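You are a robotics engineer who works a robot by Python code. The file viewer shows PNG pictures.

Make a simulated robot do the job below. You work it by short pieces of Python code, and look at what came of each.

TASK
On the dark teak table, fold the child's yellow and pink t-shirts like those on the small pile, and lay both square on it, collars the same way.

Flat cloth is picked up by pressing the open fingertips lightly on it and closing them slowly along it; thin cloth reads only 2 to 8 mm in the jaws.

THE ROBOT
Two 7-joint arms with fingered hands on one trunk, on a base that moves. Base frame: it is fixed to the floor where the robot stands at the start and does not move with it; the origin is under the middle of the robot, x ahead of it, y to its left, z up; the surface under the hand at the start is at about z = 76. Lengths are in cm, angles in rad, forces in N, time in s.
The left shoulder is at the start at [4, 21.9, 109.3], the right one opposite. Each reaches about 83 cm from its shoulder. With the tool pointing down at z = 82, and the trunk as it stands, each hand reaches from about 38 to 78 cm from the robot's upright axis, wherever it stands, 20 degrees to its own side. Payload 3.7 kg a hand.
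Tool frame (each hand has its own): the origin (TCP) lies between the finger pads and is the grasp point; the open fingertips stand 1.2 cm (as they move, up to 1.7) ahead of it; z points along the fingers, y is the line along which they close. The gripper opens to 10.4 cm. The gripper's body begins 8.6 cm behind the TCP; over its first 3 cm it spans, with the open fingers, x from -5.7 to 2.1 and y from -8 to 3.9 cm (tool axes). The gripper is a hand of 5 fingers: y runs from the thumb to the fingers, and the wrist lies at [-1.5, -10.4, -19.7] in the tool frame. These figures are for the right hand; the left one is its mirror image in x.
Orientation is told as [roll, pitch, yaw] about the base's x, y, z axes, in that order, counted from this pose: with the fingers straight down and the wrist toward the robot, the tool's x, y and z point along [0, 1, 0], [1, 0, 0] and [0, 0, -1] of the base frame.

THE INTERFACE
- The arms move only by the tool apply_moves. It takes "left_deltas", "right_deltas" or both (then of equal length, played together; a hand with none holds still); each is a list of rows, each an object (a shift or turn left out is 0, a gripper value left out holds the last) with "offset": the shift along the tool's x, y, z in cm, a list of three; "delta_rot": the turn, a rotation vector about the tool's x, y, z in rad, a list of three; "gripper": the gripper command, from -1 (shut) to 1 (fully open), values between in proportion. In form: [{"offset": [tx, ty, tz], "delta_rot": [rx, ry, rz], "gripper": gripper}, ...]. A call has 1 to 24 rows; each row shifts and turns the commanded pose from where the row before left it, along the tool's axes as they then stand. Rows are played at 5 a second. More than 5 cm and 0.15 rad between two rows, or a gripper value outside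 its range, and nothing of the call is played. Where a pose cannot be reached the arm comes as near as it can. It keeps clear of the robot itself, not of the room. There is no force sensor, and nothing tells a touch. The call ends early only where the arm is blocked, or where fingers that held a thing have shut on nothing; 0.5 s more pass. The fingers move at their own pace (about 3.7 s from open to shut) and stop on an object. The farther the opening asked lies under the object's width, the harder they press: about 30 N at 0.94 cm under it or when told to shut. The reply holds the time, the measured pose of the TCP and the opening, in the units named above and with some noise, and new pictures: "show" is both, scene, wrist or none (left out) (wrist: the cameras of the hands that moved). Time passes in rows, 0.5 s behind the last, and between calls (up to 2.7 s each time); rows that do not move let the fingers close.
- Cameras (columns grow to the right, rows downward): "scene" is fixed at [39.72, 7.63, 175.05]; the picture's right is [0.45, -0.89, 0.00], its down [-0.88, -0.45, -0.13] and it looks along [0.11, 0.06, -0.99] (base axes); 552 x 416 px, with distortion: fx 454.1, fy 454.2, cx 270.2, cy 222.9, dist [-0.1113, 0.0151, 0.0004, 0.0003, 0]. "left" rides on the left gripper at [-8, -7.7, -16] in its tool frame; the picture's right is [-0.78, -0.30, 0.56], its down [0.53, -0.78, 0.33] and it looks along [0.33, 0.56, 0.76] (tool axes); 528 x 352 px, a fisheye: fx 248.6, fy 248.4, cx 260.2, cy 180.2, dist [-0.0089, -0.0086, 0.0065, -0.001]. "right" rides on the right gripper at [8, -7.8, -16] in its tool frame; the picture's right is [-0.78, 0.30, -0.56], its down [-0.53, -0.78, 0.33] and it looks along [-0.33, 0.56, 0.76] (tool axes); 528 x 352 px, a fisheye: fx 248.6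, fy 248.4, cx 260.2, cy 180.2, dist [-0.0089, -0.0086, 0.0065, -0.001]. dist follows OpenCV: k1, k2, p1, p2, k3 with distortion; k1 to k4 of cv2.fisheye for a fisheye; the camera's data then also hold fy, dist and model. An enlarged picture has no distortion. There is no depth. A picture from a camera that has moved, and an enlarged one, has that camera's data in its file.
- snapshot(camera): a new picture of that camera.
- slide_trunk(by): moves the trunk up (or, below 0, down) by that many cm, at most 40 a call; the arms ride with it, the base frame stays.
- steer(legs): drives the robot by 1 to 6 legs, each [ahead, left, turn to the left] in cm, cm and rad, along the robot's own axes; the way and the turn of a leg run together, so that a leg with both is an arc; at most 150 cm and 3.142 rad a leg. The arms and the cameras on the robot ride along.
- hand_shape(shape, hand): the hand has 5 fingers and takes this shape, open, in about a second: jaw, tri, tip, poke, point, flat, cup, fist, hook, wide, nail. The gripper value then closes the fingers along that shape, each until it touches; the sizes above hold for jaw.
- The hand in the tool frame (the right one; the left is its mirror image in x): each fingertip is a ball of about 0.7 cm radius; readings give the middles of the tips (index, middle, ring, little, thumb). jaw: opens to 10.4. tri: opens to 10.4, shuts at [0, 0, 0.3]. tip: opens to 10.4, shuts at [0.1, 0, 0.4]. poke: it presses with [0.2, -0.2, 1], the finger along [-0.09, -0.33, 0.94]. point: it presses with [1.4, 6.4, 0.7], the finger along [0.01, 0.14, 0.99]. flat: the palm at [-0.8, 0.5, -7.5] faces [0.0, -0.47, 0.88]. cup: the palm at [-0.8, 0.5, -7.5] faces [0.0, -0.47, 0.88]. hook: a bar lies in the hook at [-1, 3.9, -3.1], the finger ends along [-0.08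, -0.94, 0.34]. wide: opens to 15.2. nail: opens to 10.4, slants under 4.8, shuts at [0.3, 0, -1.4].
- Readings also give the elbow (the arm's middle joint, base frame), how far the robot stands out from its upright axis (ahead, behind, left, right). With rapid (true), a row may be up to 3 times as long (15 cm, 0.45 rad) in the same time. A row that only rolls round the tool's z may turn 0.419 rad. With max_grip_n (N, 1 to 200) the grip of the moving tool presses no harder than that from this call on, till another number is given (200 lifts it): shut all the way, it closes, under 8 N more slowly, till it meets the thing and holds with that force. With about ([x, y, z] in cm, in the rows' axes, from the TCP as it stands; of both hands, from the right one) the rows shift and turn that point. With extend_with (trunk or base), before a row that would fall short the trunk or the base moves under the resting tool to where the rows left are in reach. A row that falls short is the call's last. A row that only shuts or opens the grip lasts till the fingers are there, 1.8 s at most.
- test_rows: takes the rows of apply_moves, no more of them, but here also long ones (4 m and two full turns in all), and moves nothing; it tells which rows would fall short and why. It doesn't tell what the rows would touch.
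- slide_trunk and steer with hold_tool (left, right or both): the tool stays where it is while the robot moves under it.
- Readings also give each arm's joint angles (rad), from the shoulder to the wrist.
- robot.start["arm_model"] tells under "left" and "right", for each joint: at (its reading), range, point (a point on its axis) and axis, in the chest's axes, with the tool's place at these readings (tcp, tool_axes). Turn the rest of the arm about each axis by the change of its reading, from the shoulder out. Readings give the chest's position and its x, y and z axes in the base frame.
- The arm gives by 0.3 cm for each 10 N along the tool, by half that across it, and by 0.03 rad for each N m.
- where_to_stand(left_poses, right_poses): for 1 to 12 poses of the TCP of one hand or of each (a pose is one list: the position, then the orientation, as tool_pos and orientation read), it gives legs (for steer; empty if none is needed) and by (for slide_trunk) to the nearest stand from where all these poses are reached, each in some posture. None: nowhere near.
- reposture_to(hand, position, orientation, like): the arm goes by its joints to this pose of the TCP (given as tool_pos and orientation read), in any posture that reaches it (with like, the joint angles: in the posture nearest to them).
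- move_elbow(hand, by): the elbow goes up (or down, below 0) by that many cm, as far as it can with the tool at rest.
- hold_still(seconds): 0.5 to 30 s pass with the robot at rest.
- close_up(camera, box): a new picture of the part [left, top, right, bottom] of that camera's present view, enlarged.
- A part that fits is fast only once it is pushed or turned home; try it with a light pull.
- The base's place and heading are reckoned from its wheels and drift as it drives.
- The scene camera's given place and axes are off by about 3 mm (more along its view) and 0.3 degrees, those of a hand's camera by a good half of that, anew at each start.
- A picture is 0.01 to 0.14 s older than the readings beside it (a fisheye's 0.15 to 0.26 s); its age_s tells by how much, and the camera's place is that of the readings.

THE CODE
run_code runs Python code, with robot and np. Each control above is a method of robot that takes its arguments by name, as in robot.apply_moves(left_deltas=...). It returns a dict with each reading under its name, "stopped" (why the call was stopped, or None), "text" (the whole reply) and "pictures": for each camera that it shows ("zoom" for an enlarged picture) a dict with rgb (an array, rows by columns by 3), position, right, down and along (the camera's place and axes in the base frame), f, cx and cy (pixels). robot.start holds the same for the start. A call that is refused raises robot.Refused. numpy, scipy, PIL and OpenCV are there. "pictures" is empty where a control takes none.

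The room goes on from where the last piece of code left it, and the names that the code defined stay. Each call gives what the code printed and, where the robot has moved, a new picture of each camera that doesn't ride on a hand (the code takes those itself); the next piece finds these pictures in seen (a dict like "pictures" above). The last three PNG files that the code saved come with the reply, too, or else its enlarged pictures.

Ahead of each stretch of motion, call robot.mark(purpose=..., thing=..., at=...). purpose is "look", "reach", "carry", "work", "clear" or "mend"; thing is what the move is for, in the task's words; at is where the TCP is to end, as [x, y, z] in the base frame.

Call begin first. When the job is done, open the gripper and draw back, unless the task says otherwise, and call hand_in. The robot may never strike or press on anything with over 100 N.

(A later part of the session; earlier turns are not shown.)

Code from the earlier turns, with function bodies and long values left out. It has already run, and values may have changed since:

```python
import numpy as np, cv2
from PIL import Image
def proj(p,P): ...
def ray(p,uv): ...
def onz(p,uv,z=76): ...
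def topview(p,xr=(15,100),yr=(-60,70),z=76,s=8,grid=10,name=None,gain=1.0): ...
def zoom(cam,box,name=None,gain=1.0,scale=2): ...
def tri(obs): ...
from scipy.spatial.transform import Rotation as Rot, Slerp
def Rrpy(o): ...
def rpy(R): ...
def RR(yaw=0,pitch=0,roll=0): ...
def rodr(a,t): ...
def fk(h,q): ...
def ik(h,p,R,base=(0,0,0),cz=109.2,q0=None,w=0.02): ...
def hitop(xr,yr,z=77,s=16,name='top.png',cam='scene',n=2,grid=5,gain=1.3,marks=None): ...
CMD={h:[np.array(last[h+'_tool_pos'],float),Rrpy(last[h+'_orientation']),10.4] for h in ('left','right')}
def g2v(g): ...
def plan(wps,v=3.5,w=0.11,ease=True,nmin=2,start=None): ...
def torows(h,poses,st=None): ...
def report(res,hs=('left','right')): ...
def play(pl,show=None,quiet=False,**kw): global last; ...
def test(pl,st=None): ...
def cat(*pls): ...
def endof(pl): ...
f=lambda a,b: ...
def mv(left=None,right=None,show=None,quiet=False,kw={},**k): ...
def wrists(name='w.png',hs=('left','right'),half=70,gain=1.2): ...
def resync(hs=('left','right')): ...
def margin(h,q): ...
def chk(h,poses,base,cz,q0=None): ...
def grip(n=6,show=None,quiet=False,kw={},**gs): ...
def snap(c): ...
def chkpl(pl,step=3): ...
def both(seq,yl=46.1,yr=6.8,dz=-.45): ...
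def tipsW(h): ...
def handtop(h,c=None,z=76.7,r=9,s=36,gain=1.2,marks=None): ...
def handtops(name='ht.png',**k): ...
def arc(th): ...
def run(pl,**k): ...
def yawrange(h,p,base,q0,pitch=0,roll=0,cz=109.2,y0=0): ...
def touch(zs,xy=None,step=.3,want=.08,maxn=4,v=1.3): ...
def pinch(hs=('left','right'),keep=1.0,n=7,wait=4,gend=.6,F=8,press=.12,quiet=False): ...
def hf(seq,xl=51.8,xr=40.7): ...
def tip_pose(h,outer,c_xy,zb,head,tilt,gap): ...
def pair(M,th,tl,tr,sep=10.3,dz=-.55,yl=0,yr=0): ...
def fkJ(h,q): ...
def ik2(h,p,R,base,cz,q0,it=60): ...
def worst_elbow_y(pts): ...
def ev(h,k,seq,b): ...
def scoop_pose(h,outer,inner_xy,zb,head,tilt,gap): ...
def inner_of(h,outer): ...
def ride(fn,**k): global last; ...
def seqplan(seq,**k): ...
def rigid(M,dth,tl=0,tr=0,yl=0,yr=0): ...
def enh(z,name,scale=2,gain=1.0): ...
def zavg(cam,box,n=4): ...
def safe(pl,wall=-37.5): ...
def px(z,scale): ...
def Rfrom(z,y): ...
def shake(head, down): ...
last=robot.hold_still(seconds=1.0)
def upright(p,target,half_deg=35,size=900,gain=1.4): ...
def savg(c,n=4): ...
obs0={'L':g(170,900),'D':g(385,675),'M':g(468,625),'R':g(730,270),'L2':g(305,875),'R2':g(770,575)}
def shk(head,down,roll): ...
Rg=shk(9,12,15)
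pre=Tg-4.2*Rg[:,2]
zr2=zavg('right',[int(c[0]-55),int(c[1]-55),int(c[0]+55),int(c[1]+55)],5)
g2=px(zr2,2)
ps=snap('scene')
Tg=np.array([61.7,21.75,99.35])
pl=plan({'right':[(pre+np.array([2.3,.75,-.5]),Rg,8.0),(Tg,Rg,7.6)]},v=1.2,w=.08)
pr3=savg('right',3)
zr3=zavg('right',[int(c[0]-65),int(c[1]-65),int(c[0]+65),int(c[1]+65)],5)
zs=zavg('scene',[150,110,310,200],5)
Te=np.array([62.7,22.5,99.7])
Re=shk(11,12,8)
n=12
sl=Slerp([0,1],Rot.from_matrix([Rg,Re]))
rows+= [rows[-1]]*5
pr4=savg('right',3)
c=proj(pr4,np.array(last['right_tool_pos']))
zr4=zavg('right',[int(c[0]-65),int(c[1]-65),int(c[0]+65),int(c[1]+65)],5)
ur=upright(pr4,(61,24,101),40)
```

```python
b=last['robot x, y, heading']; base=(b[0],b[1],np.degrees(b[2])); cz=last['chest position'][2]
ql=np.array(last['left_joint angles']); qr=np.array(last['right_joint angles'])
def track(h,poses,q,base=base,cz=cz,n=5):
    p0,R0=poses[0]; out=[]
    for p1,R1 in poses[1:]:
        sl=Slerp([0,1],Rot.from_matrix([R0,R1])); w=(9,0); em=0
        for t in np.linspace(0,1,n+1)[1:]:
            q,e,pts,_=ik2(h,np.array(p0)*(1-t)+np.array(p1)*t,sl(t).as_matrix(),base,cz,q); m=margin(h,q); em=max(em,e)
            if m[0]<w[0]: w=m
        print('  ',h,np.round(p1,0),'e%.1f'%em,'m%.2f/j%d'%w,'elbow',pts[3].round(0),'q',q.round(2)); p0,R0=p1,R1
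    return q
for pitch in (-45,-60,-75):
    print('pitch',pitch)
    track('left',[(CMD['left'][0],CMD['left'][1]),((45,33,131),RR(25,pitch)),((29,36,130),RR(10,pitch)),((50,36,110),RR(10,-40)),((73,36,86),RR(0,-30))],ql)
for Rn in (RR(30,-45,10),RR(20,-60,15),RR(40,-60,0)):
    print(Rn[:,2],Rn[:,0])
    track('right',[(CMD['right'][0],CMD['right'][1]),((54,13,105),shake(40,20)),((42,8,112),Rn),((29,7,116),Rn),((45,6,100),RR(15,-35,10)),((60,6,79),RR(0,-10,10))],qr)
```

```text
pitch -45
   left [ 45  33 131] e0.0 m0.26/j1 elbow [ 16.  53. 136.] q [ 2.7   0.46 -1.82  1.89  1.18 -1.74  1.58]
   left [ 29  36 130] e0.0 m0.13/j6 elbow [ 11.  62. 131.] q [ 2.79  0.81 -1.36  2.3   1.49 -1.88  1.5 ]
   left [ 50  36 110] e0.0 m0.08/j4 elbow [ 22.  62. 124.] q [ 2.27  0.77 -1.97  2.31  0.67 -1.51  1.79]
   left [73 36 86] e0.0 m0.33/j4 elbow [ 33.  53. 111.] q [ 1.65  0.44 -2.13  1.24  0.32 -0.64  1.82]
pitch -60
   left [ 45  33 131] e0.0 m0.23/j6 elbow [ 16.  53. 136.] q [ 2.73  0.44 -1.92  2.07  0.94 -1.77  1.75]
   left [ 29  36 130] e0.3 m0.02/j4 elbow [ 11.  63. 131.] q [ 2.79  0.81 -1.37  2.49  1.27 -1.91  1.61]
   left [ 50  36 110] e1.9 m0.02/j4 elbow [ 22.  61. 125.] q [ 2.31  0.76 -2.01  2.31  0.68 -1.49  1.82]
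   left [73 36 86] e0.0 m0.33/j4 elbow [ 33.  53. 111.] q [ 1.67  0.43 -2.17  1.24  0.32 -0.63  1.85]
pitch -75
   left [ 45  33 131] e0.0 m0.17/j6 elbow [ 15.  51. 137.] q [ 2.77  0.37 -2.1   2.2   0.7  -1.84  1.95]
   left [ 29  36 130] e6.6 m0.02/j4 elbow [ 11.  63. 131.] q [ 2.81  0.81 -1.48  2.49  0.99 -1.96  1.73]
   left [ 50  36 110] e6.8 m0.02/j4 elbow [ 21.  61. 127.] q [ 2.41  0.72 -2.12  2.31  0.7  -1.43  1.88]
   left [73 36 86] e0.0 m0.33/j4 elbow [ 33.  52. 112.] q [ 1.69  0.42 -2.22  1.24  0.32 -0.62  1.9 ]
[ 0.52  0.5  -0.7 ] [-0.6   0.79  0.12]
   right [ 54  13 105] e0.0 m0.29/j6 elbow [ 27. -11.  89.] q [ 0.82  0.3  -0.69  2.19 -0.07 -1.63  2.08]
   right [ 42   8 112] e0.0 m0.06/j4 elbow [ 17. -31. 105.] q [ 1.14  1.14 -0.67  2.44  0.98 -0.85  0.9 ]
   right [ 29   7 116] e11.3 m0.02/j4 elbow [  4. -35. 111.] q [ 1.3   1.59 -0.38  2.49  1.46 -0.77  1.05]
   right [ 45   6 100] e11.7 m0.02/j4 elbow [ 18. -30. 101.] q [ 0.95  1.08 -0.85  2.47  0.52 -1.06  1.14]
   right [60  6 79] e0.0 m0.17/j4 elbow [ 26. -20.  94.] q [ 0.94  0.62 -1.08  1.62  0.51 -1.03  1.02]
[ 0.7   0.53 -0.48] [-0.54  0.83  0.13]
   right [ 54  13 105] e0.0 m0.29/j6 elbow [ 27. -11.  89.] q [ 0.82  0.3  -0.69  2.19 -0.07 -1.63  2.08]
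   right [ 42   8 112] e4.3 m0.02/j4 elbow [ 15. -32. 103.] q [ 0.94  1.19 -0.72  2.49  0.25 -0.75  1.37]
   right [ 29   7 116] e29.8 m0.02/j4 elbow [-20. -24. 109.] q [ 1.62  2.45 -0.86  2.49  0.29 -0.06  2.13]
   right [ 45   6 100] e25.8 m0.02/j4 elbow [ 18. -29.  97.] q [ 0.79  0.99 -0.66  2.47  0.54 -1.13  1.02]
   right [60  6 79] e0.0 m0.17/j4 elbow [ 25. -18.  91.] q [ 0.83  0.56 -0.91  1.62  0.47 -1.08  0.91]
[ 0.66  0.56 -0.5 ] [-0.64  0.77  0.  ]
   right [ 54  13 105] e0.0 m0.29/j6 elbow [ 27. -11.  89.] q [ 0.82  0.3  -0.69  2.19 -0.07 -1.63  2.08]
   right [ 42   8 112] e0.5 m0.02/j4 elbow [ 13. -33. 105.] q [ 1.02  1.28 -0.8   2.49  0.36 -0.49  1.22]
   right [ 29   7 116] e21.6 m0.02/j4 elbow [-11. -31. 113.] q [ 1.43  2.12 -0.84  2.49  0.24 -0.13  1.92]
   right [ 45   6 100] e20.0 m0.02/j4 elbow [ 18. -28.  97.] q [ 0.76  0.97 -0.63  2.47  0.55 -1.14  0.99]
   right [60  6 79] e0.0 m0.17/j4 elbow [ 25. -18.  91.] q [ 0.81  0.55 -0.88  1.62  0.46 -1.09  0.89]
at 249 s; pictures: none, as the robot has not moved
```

```python
for Rn in (RR(20,-15,15),RR(30,-25,10),RR(10,-10,20),RR(50,-35,0)):
    print(Rn[:,2],Rn[:,0])
    track('right',[(CMD['right'][0],CMD['right'][1]),((55,13,105),shake(45,25)),((44,7,112),RR(35,-35,15)),((31,7,116),Rn),((45,6,100),RR(15,-20,12)),((62,6,79),RR(0,-10,10))],qr)
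for pitch in (-30,-38):
    track('left',[(CMD['left'][0],CMD['left'][1]),((45,33,131),RR(25,-45)),((32,36,129),RR(10,pitch)),((50,36,110),RR(10,-30)),((75,36,86),RR(0,-30))],ql)
print([ (k,v) for k,v in last.items() if 'out' in k])
```

```text
[ 0.15  0.33 -0.93] [-0.39  0.88  0.25]
   right [ 55  13 105] e0.0 m0.30/j6 elbow [ 28. -12.  91.] q [ 0.88  0.34 -0.66  2.14  0.11 -1.61  2.  ]
   right [ 44   7 112] e0.0 m0.23/j4 elbow [ 20. -29. 104.] q [ 1.15  1.03 -0.57  2.19  1.44 -0.96  0.5 ]
   right [ 31   7 116] e0.0 m0.16/j4 elbow [ 23. -27. 114.] q [ 1.72  0.92 -0.62  2.35  1.67 -1.65  1.19]
   right [ 45   6 100] e0.0 m0.10/j4 elbow [ 21. -29. 103.] q [ 1.15  1.01 -0.88  2.34  0.93 -1.23  1.02]
   right [62  6 79] e0.0 m0.29/j4 elbow [ 27. -19.  95.] q [ 0.98  0.59 -1.11  1.52  0.54 -0.99  1.  ]
[ 0.27  0.36 -0.89] [-0.56  0.82  0.16]
   right [ 55  13 105] e0.0 m0.30/j6 elbow [ 28. -12.  91.] q [ 0.88  0.34 -0.66  2.14  0.11 -1.61  2.  ]
   right [ 44   7 112] e0.0 m0.23/j4 elbow [ 20. -29. 104.] q [ 1.15  1.03 -0.57  2.19  1.44 -0.96  0.5 ]
   right [ 31   7 116] e0.0 m0.08/j4 elbow [ 21. -29. 111.] q [ 1.6   1.02 -0.53  2.44  1.63 -1.46  0.99]
   right [ 45   6 100] e0.0 m0.05/j4 elbow [ 21. -29. 102.] q [ 1.13  1.   -0.85  2.34  0.93 -1.24  1.01]
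   right [62  6 79] e0.0 m0.29/j4 elbow [ 27. -19.  94.] q [ 0.97  0.58 -1.08  1.52  0.54 -1.    0.98]
[ 0.1   0.37 -0.93] [-0.22  0.92  0.34]
   right [ 55  13 105] e0.0 m0.30/j6 elbow [ 28. -12.  91.] q [ 0.88  0.34 -0.66  2.14  0.11 -1.61  2.  ]
   right [ 44   7 112] e0.0 m0.23/j4 elbow [ 20. -29. 104.] q [ 1.15  1.03 -0.57  2.19  1.44 -0.96  0.5 ]
   right [ 31   7 116] e0.0 m0.17/j4 elbow [ 23. -27. 116.] q [ 1.82  0.93 -0.74  2.34  1.7  -1.67  1.39]
   right [ 45   6 100] e0.0 m0.11/j4 elbow [ 20. -29. 105.] q [ 1.24  1.04 -0.98  2.34  0.94 -1.18  1.06]
   right [62  6 79] e0.0 m0.29/j4 elbow [ 27. -19.  96.] q [ 1.04  0.61 -1.2   1.52  0.57 -0.96  1.06]
[ 0.37  0.44 -0.82] [-0.77  0.64 -0.  ]
   right [ 55  13 105] e0.0 m0.30/j6 elbow [ 28. -12.  91.] q [ 0.88  0.34 -0.66  2.14  0.11 -1.61  2.  ]
   right [ 44   7 112] e0.0 m0.23/j4 elbow [ 20. -29. 104.] q [ 1.15  1.03 -0.57  2.19  1.44 -0.96  0.5 ]
   right [ 31   7 116] e0.0 m0.05/j4 elbow [ 16. -32. 108.] q [ 1.33  1.19 -0.39  2.46  1.7  -1.1   0.55]
   right [ 45   6 100] e0.0 m0.03/j4 elbow [ 21. -28. 102.] q [ 1.1   0.98 -0.81  2.34  0.93 -1.26  0.99]
   right [62  6 79] e0.0 m0.29/j4 elbow [ 27. -18.  94.] q [ 0.95  0.57 -1.05  1.52  0.53 -1.01  0.96]
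   left [ 45  33 131] e0.0 m0.26/j1 elbow [ 16.  53. 136.] q [ 2.7   0.46 -1.82  1.89  1.18 -1.74  1.58]
   left [ 32  36 129] e0.0 m0.19/j6 elbow [ 12.  62. 131.] q [ 2.75  0.78 -1.46  2.1   1.6  -1.82  1.39]
   left [ 50  36 110] e0.0 m0.25/j4 elbow [ 22.  62. 124.] q [ 2.25  0.78 -1.86  2.2   0.9  -1.46  1.63]
   left [75 36 86] e0.0 m0.42/j4 elbow [ 33.  52. 109.] q [ 1.58  0.41 -2.03  1.11  0.36 -0.59  1.69]
   left [ 45  33 131] e0.0 m0.26/j1 elbow [ 16.  53. 136.] q [ 2.7   0.46 -1.82  1.89  1.18 -1.74  1.58]
   left [ 32  36 129] e0.0 m0.19/j6 elbow [ 12.  62. 131.] q [ 2.75  0.8  -1.44  2.22  1.49 -1.82  1.45]
   left [ 50  36 110] e0.0 m0.20/j4 elbow [ 22.  62. 124.] q [ 2.25  0.79 -1.86  2.2   0.9  -1.46  1.63]
   left [75 36 86] e0.0 m0.42/j4 elbow [ 33.  52. 109.] q [ 1.58  0.41 -2.03  1.11  0.36 -0.59  1.69]
[("right joints allow a turn about the tool's z of", [0.698, -3.84]), ('stands out', [65.0, 38.0, 28.0, 28.0])]
at 249 s; pictures: none, as the robot has not moved
```

```python
L0=CMD['left'][0].copy(); R0=CMD['right'][0].copy()
def rel(Lp,ang,dx,d):   # right hand at distance d from left, ang deg from straight down toward -y
    r=np.sqrt(d*d-dx*dx); a=np.radians(ang); return np.array(Lp)+np.array([dx,-r*np.sin(a),-r*np.cos(a)])
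Ls=[(58.5,29,132),(52,32.5,131.5),(44,35,131),(37,36,130.5)]
LR=[RR(36,-45),RR(28,-43),RR(18,-38),RR(12,-32)]
Rs_=[rel(Ls[0],22,-.5,32.1),rel(Ls[1],40,-.5,31.8),rel(Ls[2],55,0,31.6),rel(Ls[3],62,0,31.5)]
RRs=[shake(30,17),shake(52,35),RR(30,-28,16),RR(15,-13,19)]
pl=plan({'left':[(p,R,None) for p,R in zip(Ls,LR)],'right':[(p,R,None) for p,R in zip(Rs_,RRs)]},v=2.2,w=.085)
d=[np.linalg.norm(a[0]-b[0]) for a,b in zip(pl['left'],pl['right'])]; print(np.round(d,1)); print(Rs_)
chkpl(pl); print(safe(pl))
```

```text
[32.5 32.4 32.3 32.2 32.1 32.1 32.1 32.  31.9 31.9 31.8 31.8 31.8 31.7 31.7 31.7 31.7 31.7 31.7 31.7 31.7 31.7 31.7 31.7 31.6 31.6 31.6 31.6 31.6 31.6 31.6
 31.5 31.5 31.5 31.5]
[array([ 58.  ,  16.98, 102.24]), array([ 51.5 ,  12.06, 107.14]), array([ 44.  ,   9.11, 112.87]), array([ 37.  ,   8.19, 115.71])]
left 0:0.23/j6 3:0.16/j6 6:0.11/j6 9:0.05/j6 12:0.05/j6 15:0.05/j6 18:0.05/j6 21:0.05/j6 24:0.05/j6 27:0.05/j6 30:0.05/j6 33:0.05/j6 34:0.05/j6 q [ 2.46  0.7  -1.25  2.    1.34 -1.96  1.3 ]
right 0:0.05/j7 3:0.19/j7 6:0.32/j6 9:0.35/j4 12:0.31/j4 15:0.26/j4 18:0.26/j4 21:0.28/j4 24:0.31/j4 27:0.34/j4 30:0.33/j4 33:0.30/j4 34:0.30/j4 q [ 1.81  0.94 -0.92  2.22  1.57 -1.46  1.18]
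  left margin 0.05 j6 row 10 emax 0.00 elbow zmin 127 ymin 14 end [ 18.93  60.06 129.37]
  right margin 0.05 j7 row 0 emax 0.00 elbow zmin 98 ymin -29 end [ 22.4  -27.63 115.24]
  35 rows: ['every row is in reach']
True
at 249 s; pictures: scene
```

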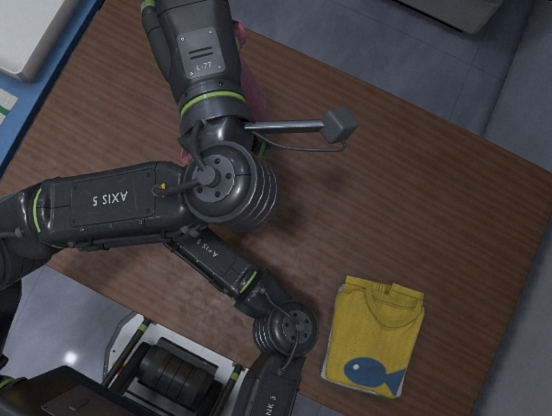

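```python
LR=[RR(35,-48),RR(26,-48),RR(17,-43),RR(12,-37)]
Ls=[(58.5,29,131.7),(52,32.5,131),(44,35,130.3),(37.5,36,129.5)]
Rs_=[rel(Ls[0],22,-.5,31.9),rel(Ls[1],40,-.5,31.5),rel(Ls[2],55,0,31.3),rel(Ls[3],63,0,31.3)]
pl=plan({'left':[(p,R,None) for p,R in zip(Ls,LR)],'right':[(p,R,None) for p,R in zip(Rs_,RRs)]},v=2.4,w=.095)
robot.mark(purpose='carry',thing='pink t-shirt',at=list(map(float,Ls[-1])))
run(pl)
print(last['left_fingertips'],last['right_fingertips'])
wrists('w.png',half=80,gain=1.3)
ps=savg('scene',2); Image.fromarray(cv2.resize(ps['rgb'],(1104,832),interpolation=cv2.INTER_CUBIC)).save('b.png')
```

```text
left margin 0.05 j6 row 12 emax 0.00 elbow zmin 126 ymin 14 end [ 19.62  60.53 128.35]
  right margin 0.05 j7 row 0 emax 0.00 elbow zmin 98 ymin -29 end [ 22.27 -27.77 115.05]
  31 rows: ['every row is in reach']
left pos [ 37.41  36.13 129.48] err [-0.09  0.13 -0.02] rpy [  0.1 -37.1  11.9] aerr 0.002 gap 0.68 q [ 2.58  0.76 -1.41  2.12  1.33 -1.84  1.38]
right pos [ 37.43   8.17 115.3 ] err [-0.07  0.06  0.01] rpy [ 18.9 -13.   15.2] aerr 0.003 gap 0.86 q [ 1.63  0.85 -0.7   2.23  1.5  -1.61  1.17]
t 257.1 stopped None chest [-0.04, 19.12, 109.17] base [-0.52, 19.28, 0.002]
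[[-0.63, 0.86, 0.26], [1.02, 0.79, 0.26], [2.67, 0.49, -0.06], [4.34, 0.79, -1.22], [-0.07, -0.55, 0.11]] [[0.57, 1.01, 0.39], [-1.02, 1.01, 0.32], [-2.73, 0.75, 0.02], [-4.24, 0.85, -1.16], [0.08, -0.59, 0.12]]
at 260 s; pictures: scene, w.png, b.png
```

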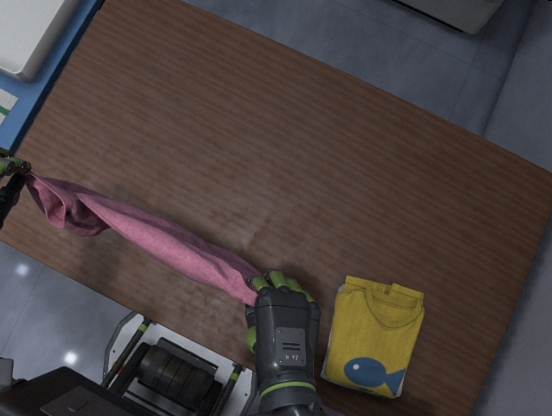

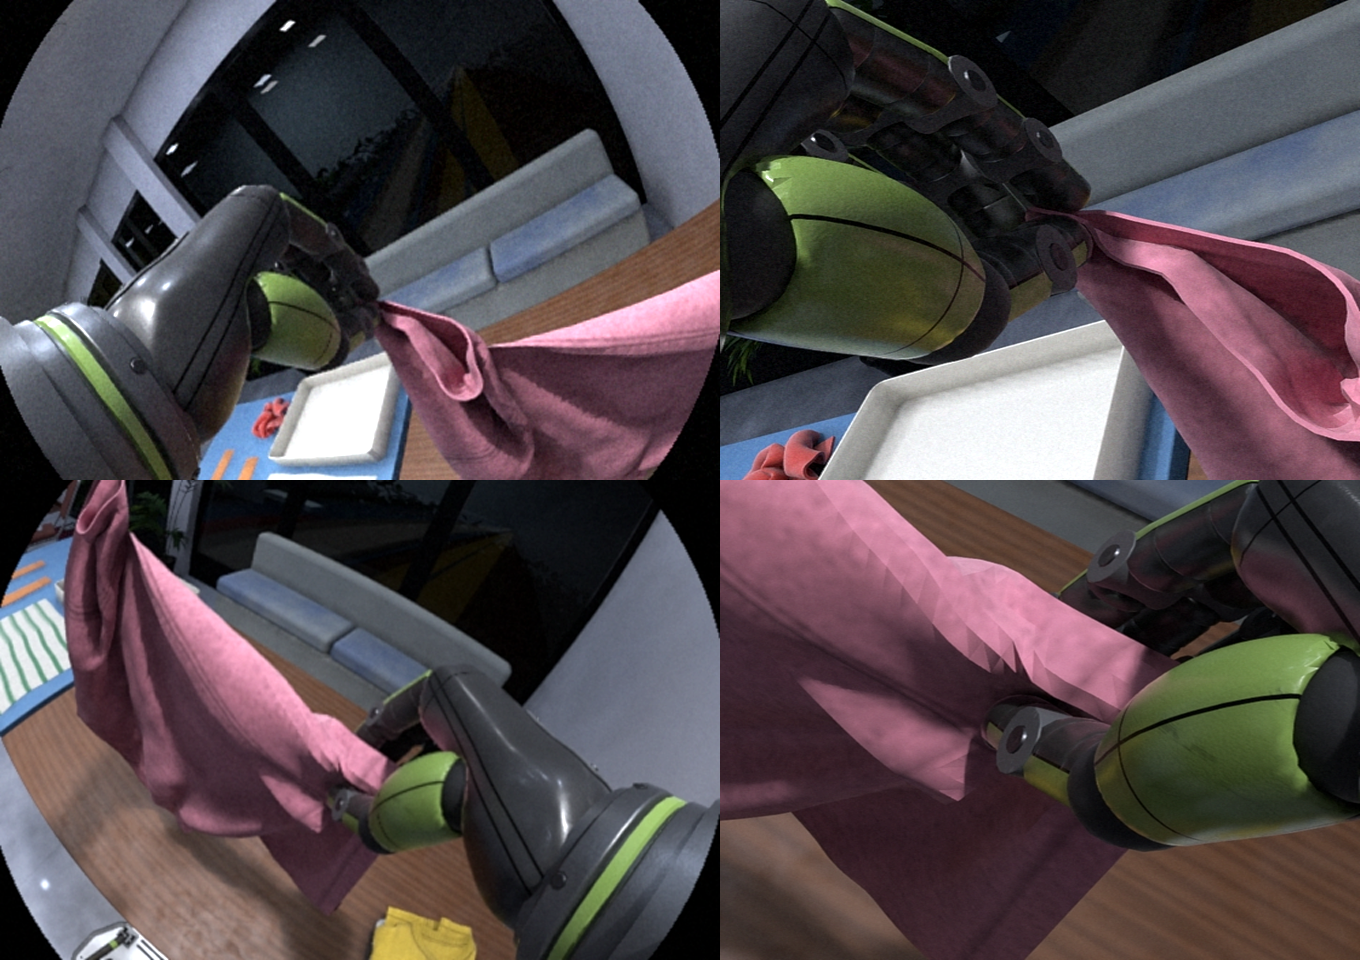

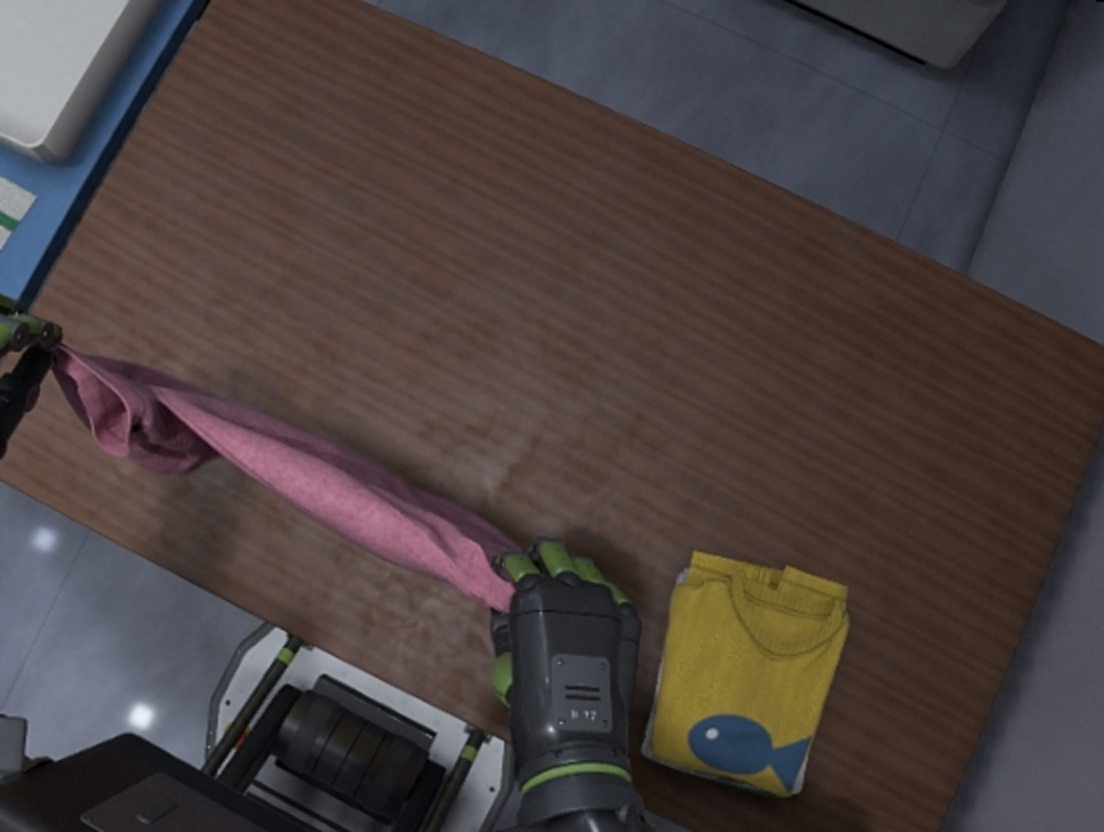

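```python
pr=savg('right',4); pl_=savg('left',4)
print(pr['position'],pl_['position'])
z1=zavg('right',[30,0,290,330],4); enh(z1,'a.png',2,1.15); print(z1['rgb'].shape)
z2=zavg('left',[260,130,528,352],4); enh(z2,'b.png',2,1.15)
z3=zavg('scene',[0,140,290,330],4); enh(z3,'c.png',2.2,1.1)
```

```text
[ 25.54   7.55 130.86] [ 23.61  24.96 137.54]
(528, 528, 3)
at 261 s; pictures: a.png, b.png, c.png
```

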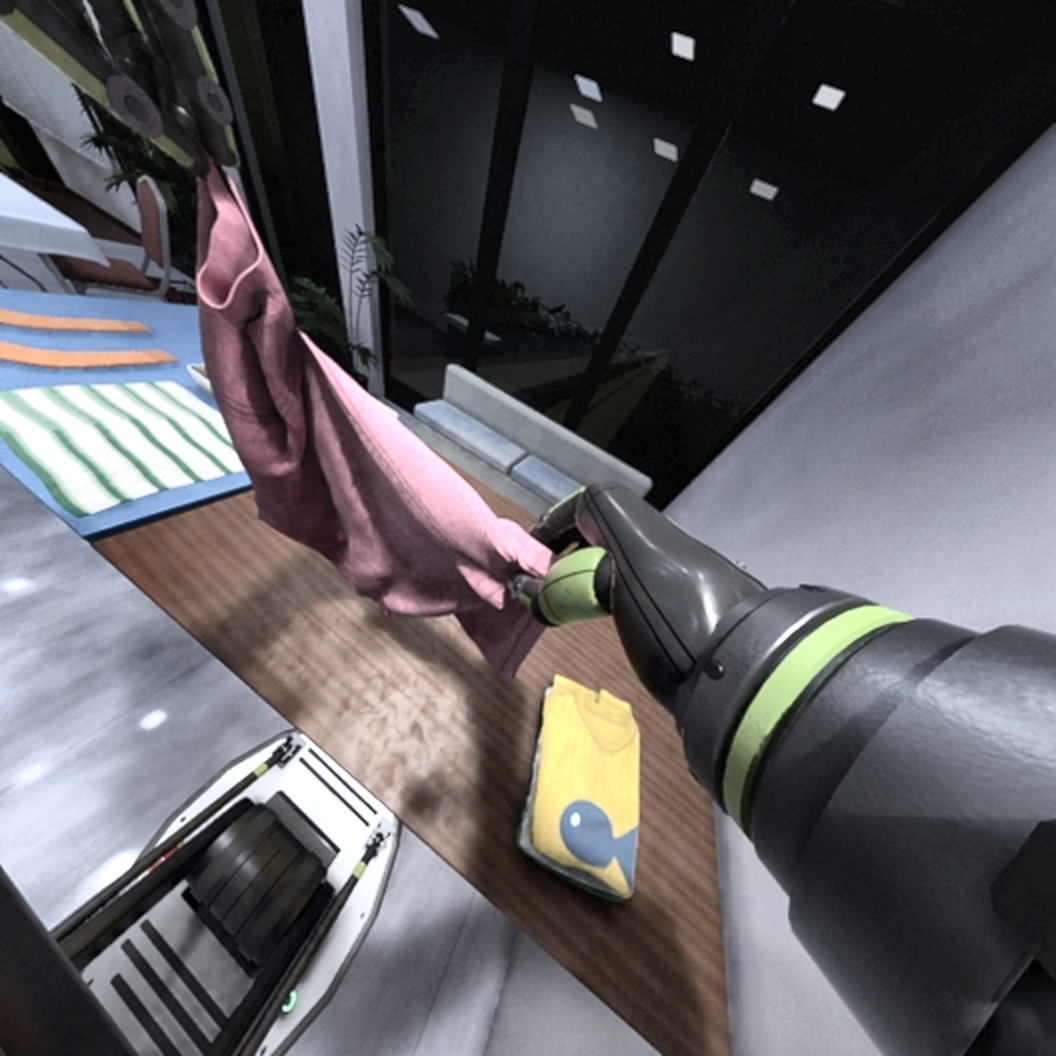

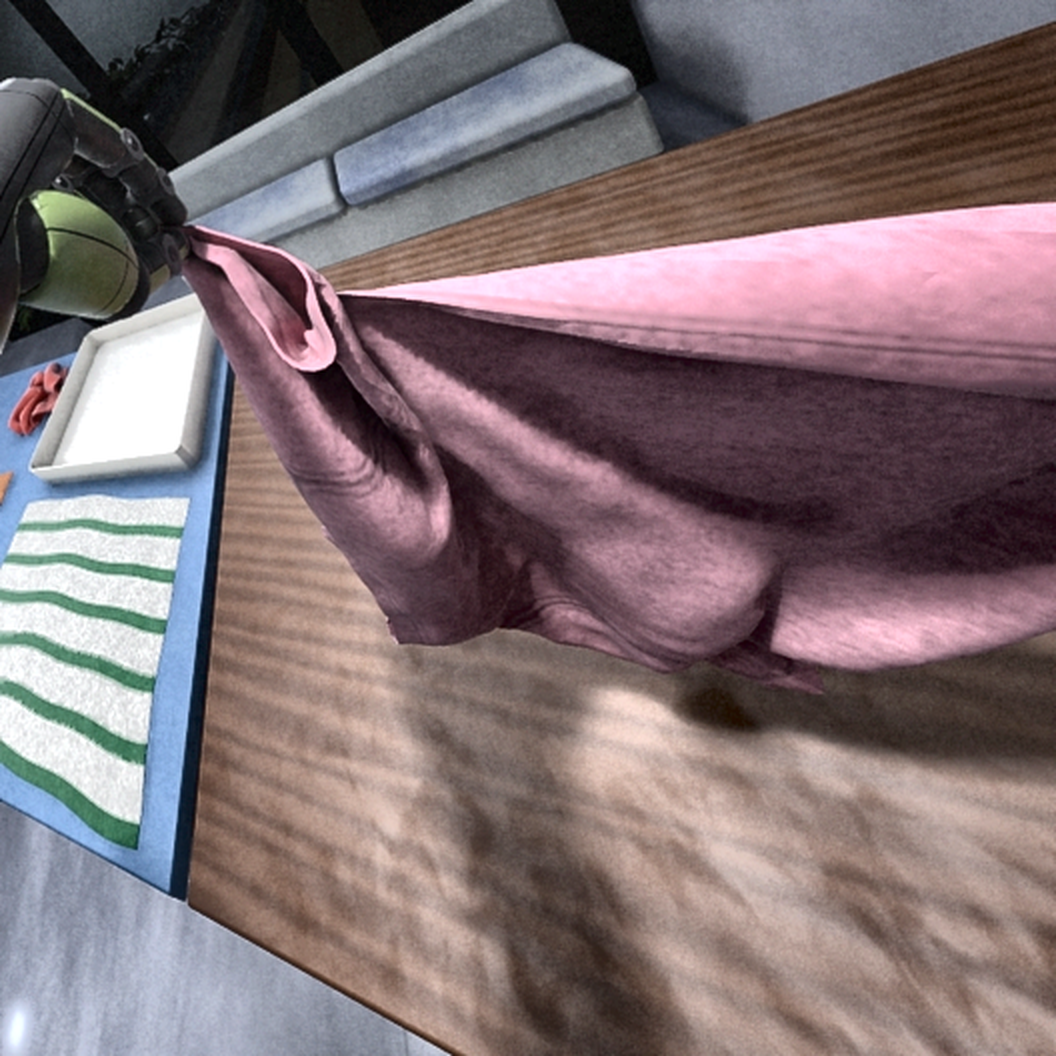

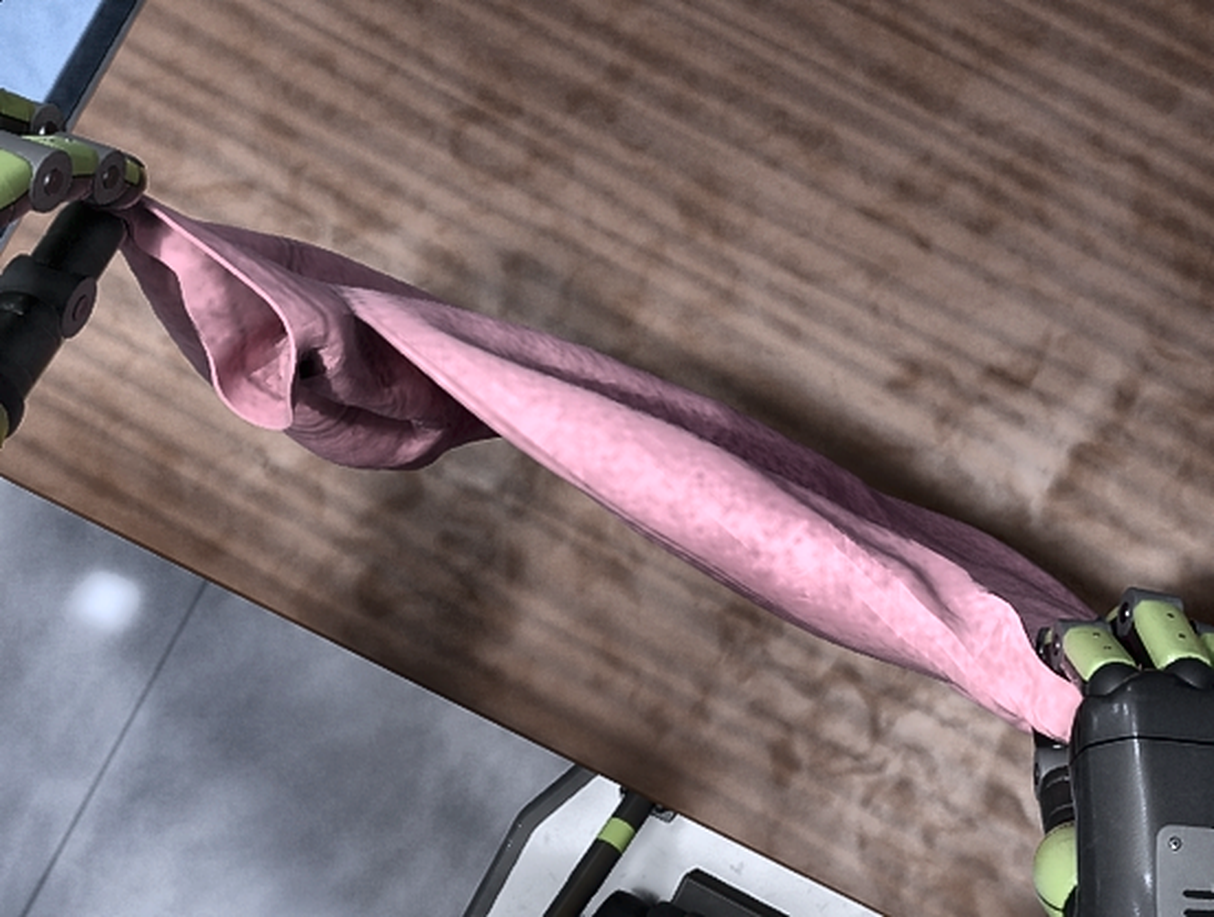

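```python
a=px(z1,2); b_=px(z2,2); c_=px(z3,2.2)
print('collar',tri([a(260,516),b_(400,641)]))
print('cuffB',tri([a(387,612),b_(823,692)]))
print('armpitA',tri([a(300,330),b_(340,294),c_(345,290)]))
print('cuff low',tri([a(222,310),b_(322,370),c_(280,428)]))
def onx(o,x):
    p,uv=o; d=ray(p,uv)[0]; return p['position']+d*(x-p['position'][0])/d[0]
print('cornerB',[onx(a(515,678),x).round(1) for x in (36,38,40,42)])
print('armpitB?',tri([a(357,590),b_(680,670)]))
z4=zavg('right',[90,130,290,330],4); enh(z4,'a.png',2,1.2)
z5=zavg('left',[330,250,450,352],4); enh(z5,'b.png',2,1.2)
```

```text
collar (array([33.15, 40.37, 99.05]), [0.15, 0.15])
cuffB (array([35.9 , 22.81, 89.77]), [0.18, 0.18])
armpitA (array([ 38.43,  32.1 , 122.38]), [0.27, 0.62, 0.82])
cuff low (array([ 34.23,  32.12, 123.14]), [0.46, 0.12, 0.36])
cornerB [array([ 36. ,   2.9, 100.7]), array([38. ,  2. , 94.9]), array([40. ,  1.1, 89.2]), array([42. ,  0.2, 83.4])]
armpitB? (array([35.49, 28.05, 91.17]), [0.05, 0.05])
at 261 s; pictures: a.png, b.png
```

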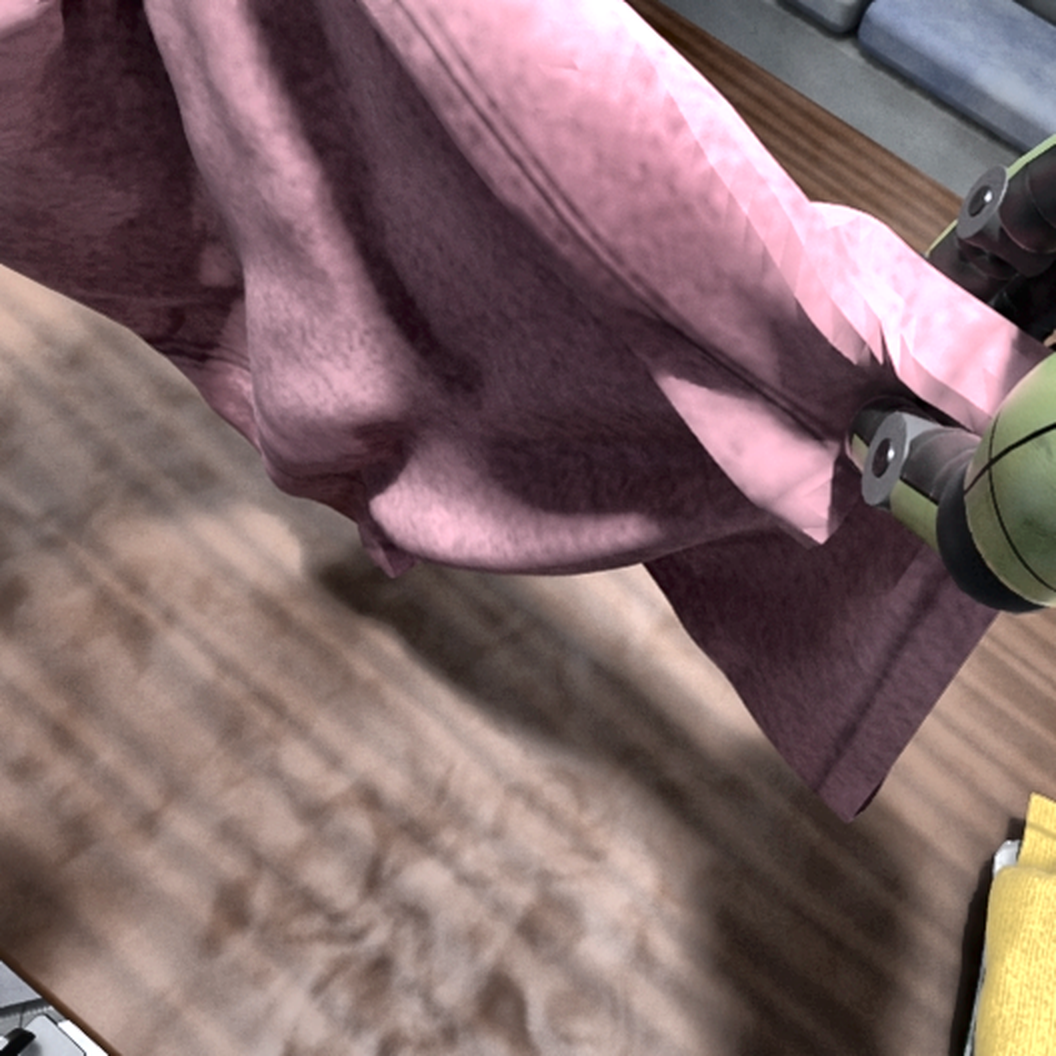

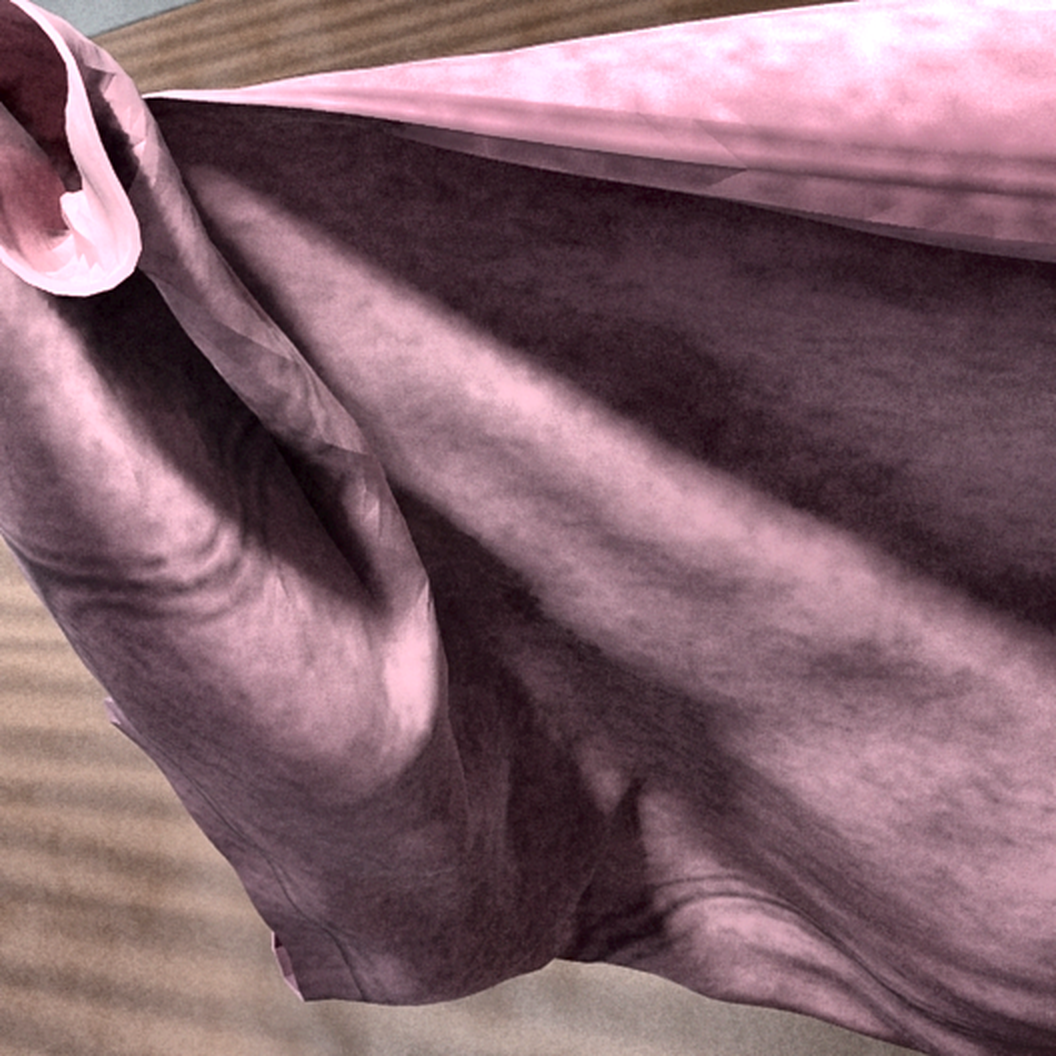

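```python
Lw=[(32,41.5,124.7),(40.8,40.4,116.8),(48.9,38.7,109.5),(58.7,36.5,99.8),(66.2,34.9,92.5),(73.5,33.2,85.8)]
Rw=[(31.5,13.8,110.7),(34.5,13.2,102.8),(41.5,11.9,95.3),(51.9,9.5,85.8),(57.8,8,79.3),(58.5,7.8,78.1)]
LRs=[RR(8,-30),RR(0,-30),RR(-3,-30),RR(-5,-32),RR(-5,-35),RR(-8,-40)]
RRs=[RR(10,-6,19),RR(6,-2,18),RR(0,-5,17),RR(-5,-5,14),RR(-5,0,10),RR(-5,3,8)]
ql=np.array(last['left_joint angles']); qr=np.array(last['right_joint angles'])
track('left',[(CMD['left'][0],CMD['left'][1])]+list(zip(Lw,LRs)),ql)
track('right',[(CMD['right'][0],CMD['right'][1])]+list(zip(Rw,RRs)),qr)
pl=plan({'left':[(p,R,None) for p,R in zip(Lw,LRs)],'right':[(p,R,None) for p,R in zip(Rw,RRs)]},v=2.4,w=.09)
d=[np.linalg.norm(a[0]-b[0]) for a,b in zip(pl['left'],pl['right'])]; print(np.round(d,1))
print(safe(pl))
```

```text
left [ 32.  42. 125.] e0.0 m0.23/j4 elbow [ 11.  67. 125.] q [ 2.69  1.04 -1.44  2.29  1.57 -1.77  1.3 ]
   left [ 41.  40. 117.] e0.0 m0.15/j4 elbow [ 14.  69. 121.] q [ 2.41  1.13 -1.61  2.37  1.24 -1.44  1.26]
   left [ 49.  39. 110.] e0.0 m0.15/j4 elbow [ 18.  68. 119.] q [ 2.16  1.06 -1.76  2.28  0.89 -1.21  1.33]
   left [ 59.  36. 100.] e0.0 m0.28/j4 elbow [ 24.  64. 115.] q [ 1.86  0.88 -1.87  2.01  0.48 -0.98  1.49]
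   left [66. 35. 92.] e0.0 m0.56/j4 elbow [ 29.  60. 110.] q [ 1.63  0.71 -1.87  1.68  0.21 -0.84  1.65]
   left [74. 33. 86.] e0.0 m0.70/j3 elbow [ 32.  55. 104.] q [ 1.4   0.51 -1.79  1.23 -0.14 -0.59  1.84]
   right [ 32.  14. 111.] e0.0 m0.12/j4 elbow [ 28. -22. 116.] q [ 1.8   0.7  -0.92  2.39  1.52 -1.67  1.62]
   right [ 34.  13. 103.] e0.0 m0.08/j4 elbow [ 28. -23. 111.] q [ 1.61  0.74 -1.08  2.44  1.3  -1.62  1.64]
   right [42. 12. 95.] e0.0 m0.08/j4 elbow [ 27. -24. 106.] q [ 1.42  0.78 -1.26  2.35  0.91 -1.49  1.59]
   right [52. 10. 86.] e0.0 m0.23/j4 elbow [ 27. -22. 102.] q [ 1.27  0.73 -1.39  1.97  0.68 -1.25  1.47]
   right [58.  8. 79.] e0.0 m0.61/j4 elbow [ 29. -19. 101.] q [ 1.24  0.61 -1.44  1.6   0.75 -1.11  1.28]
   right [58.  8. 78.] e0.0 m0.89/j6 elbow [ 30. -18. 101.] q [ 1.25  0.56 -1.45  1.51  0.81 -1.11  1.21]
[31.3 31.2 31.2 31.1 31.  31.  31.  31.  31.  31.2 31.3 31.3 31.3 31.3 31.2 31.2 31.2 31.2 31.2 31.2 31.2 31.2 31.2 31.3 31.4 31.4 31.3 31.  30.7 30.5 30.5
 30.5 30.5]
  left margin 0.14 j4 row 8 emax 0.00 elbow zmin 103 ymin 34 end [ 31.14  54.98 102.57]
  right margin 0.07 j4 row 11 emax 0.00 elbow zmin 99 ymin -25 end [ 29.65 -17.84  99.2 ]
  33 rows: ['every row is in reach']
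True
at 261 s; pictures: scene
```

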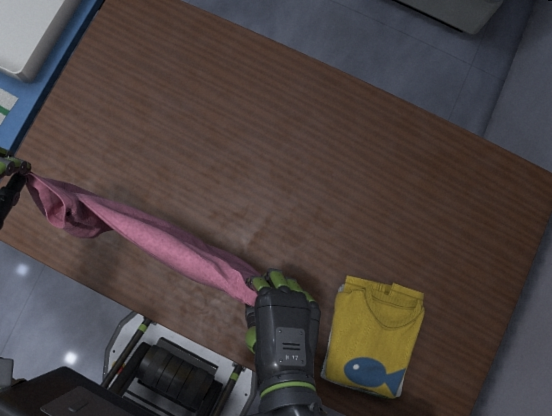

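```python
Lw=[(32.5,41.3,124.9),(41.3,40.4,116.8),(49.6,38.7,109.5),(59.3,36.5,99.8)]
Rw=[(32.3,13.7,110.9),(36,13.2,102.8),(42.7,11.9,95.3),(52.6,9.5,85.8)]
pl=plan({'left':[(p,R,None) for p,R in zip(Lw,LRs)],'right':[(p,R,None) for p,R in zip(Rw,RRs)]},v=2.5,w=.09)
print(len(pl['left']))
robot.mark(purpose='work',thing='pink t-shirt: lay it out flat, face down',at=[74,33,86])
run(pl)
print(last['left_fingertips'],last['right_fingertips'])
wrists('w.png',half=80,gain=1.3)
ps=savg('scene',2); Image.fromarray(cv2.resize(ps['rgb'],(1104,832),interpolation=cv2.INTER_CUBIC)).save('b.png')
```

```text
22
  left margin 0.15 j4 row 7 emax 0.00 elbow zmin 113 ymin 34 end [ 24.56  64.44 112.89]
  right margin 0.11 j4 row 7 emax 0.00 elbow zmin 100 ymin -25 end [ 27.33 -21.9  100.37]
  22 rows: ['every row is in reach']
left pos [59.15 36.64 99.7 ] err [-0.15  0.14 -0.1 ] rpy [  0.2 -31.7  -5.1] aerr 0.006 gap 0.67 q [ 1.77  0.91 -1.75  2.01  0.49 -1.02  1.42]
right pos [52.58  9.51 85.84] err [-0.02  0.01  0.04] rpy [14.1 -5.  -5. ] aerr 0.002 gap 0.86 q [ 1.2   0.72 -1.3   1.97  0.66 -1.29  1.42]
t 265.7 stopped None chest [0.07, 19.19, 109.15] base [-0.52, 19.28, 0.002]
[[-0.63, 0.86, 0.26], [1.09, 0.77, 0.25], [2.67, 0.49, -0.06], [4.34, 0.79, -1.22], [-0.07, -0.55, 0.11]] [[0.57, 1.01, 0.39], [-1.02, 1.01, 0.32], [-2.73, 0.75, 0.02], [-4.24, 0.85, -1.16], [0.08, -0.59, 0.12]]
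at 266 s; pictures: scene, w.png, b.png
```

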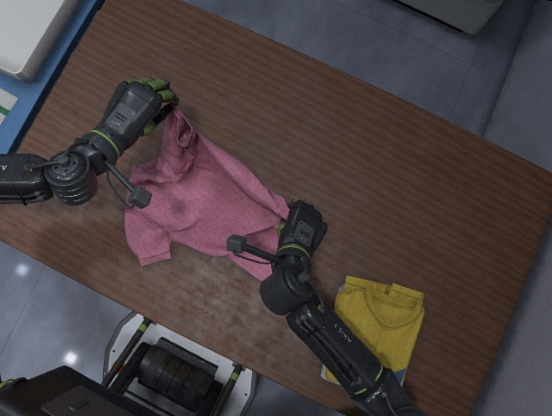

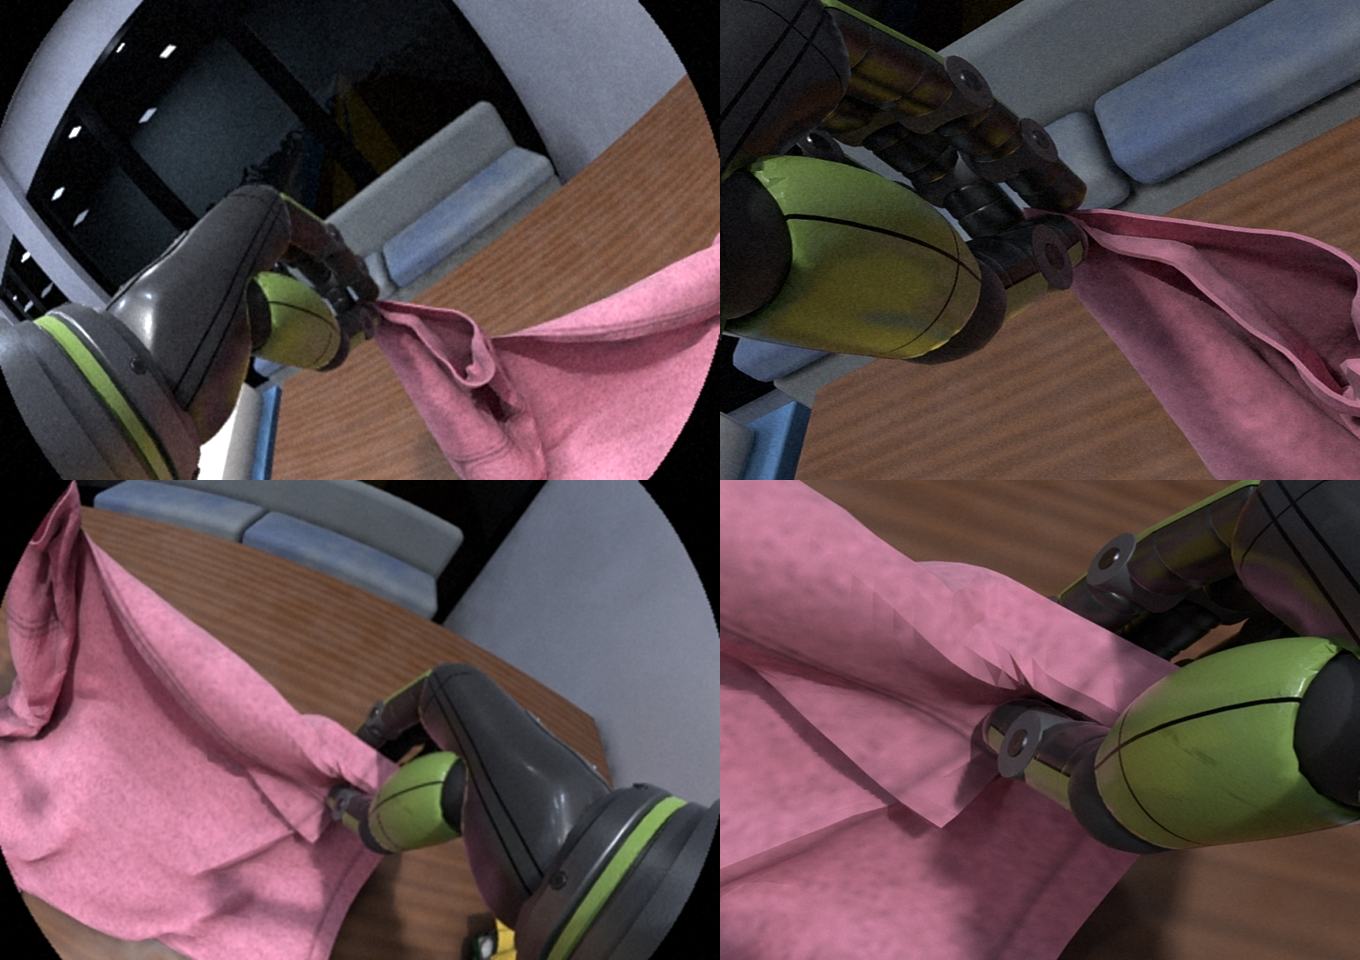

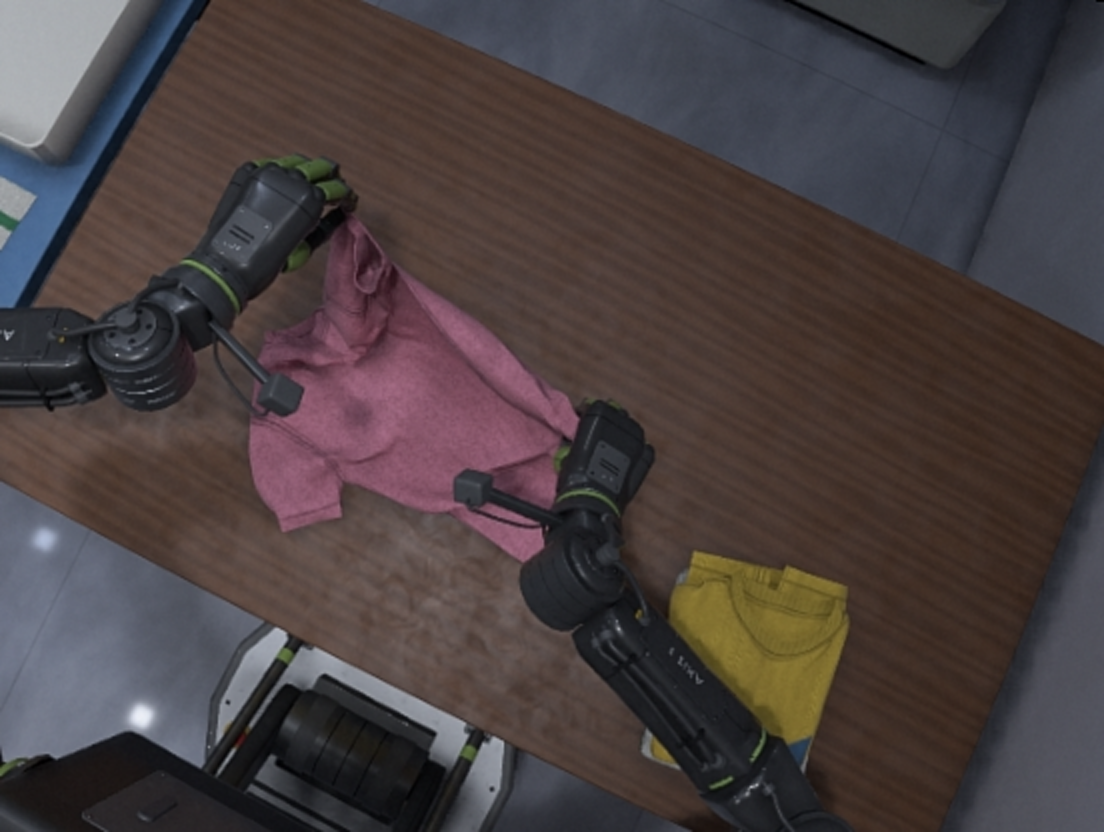

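```python
hitop((25,70),(-5,55),76.6,18,'a.png')
```

```text
at 266 s; pictures: a.png
```

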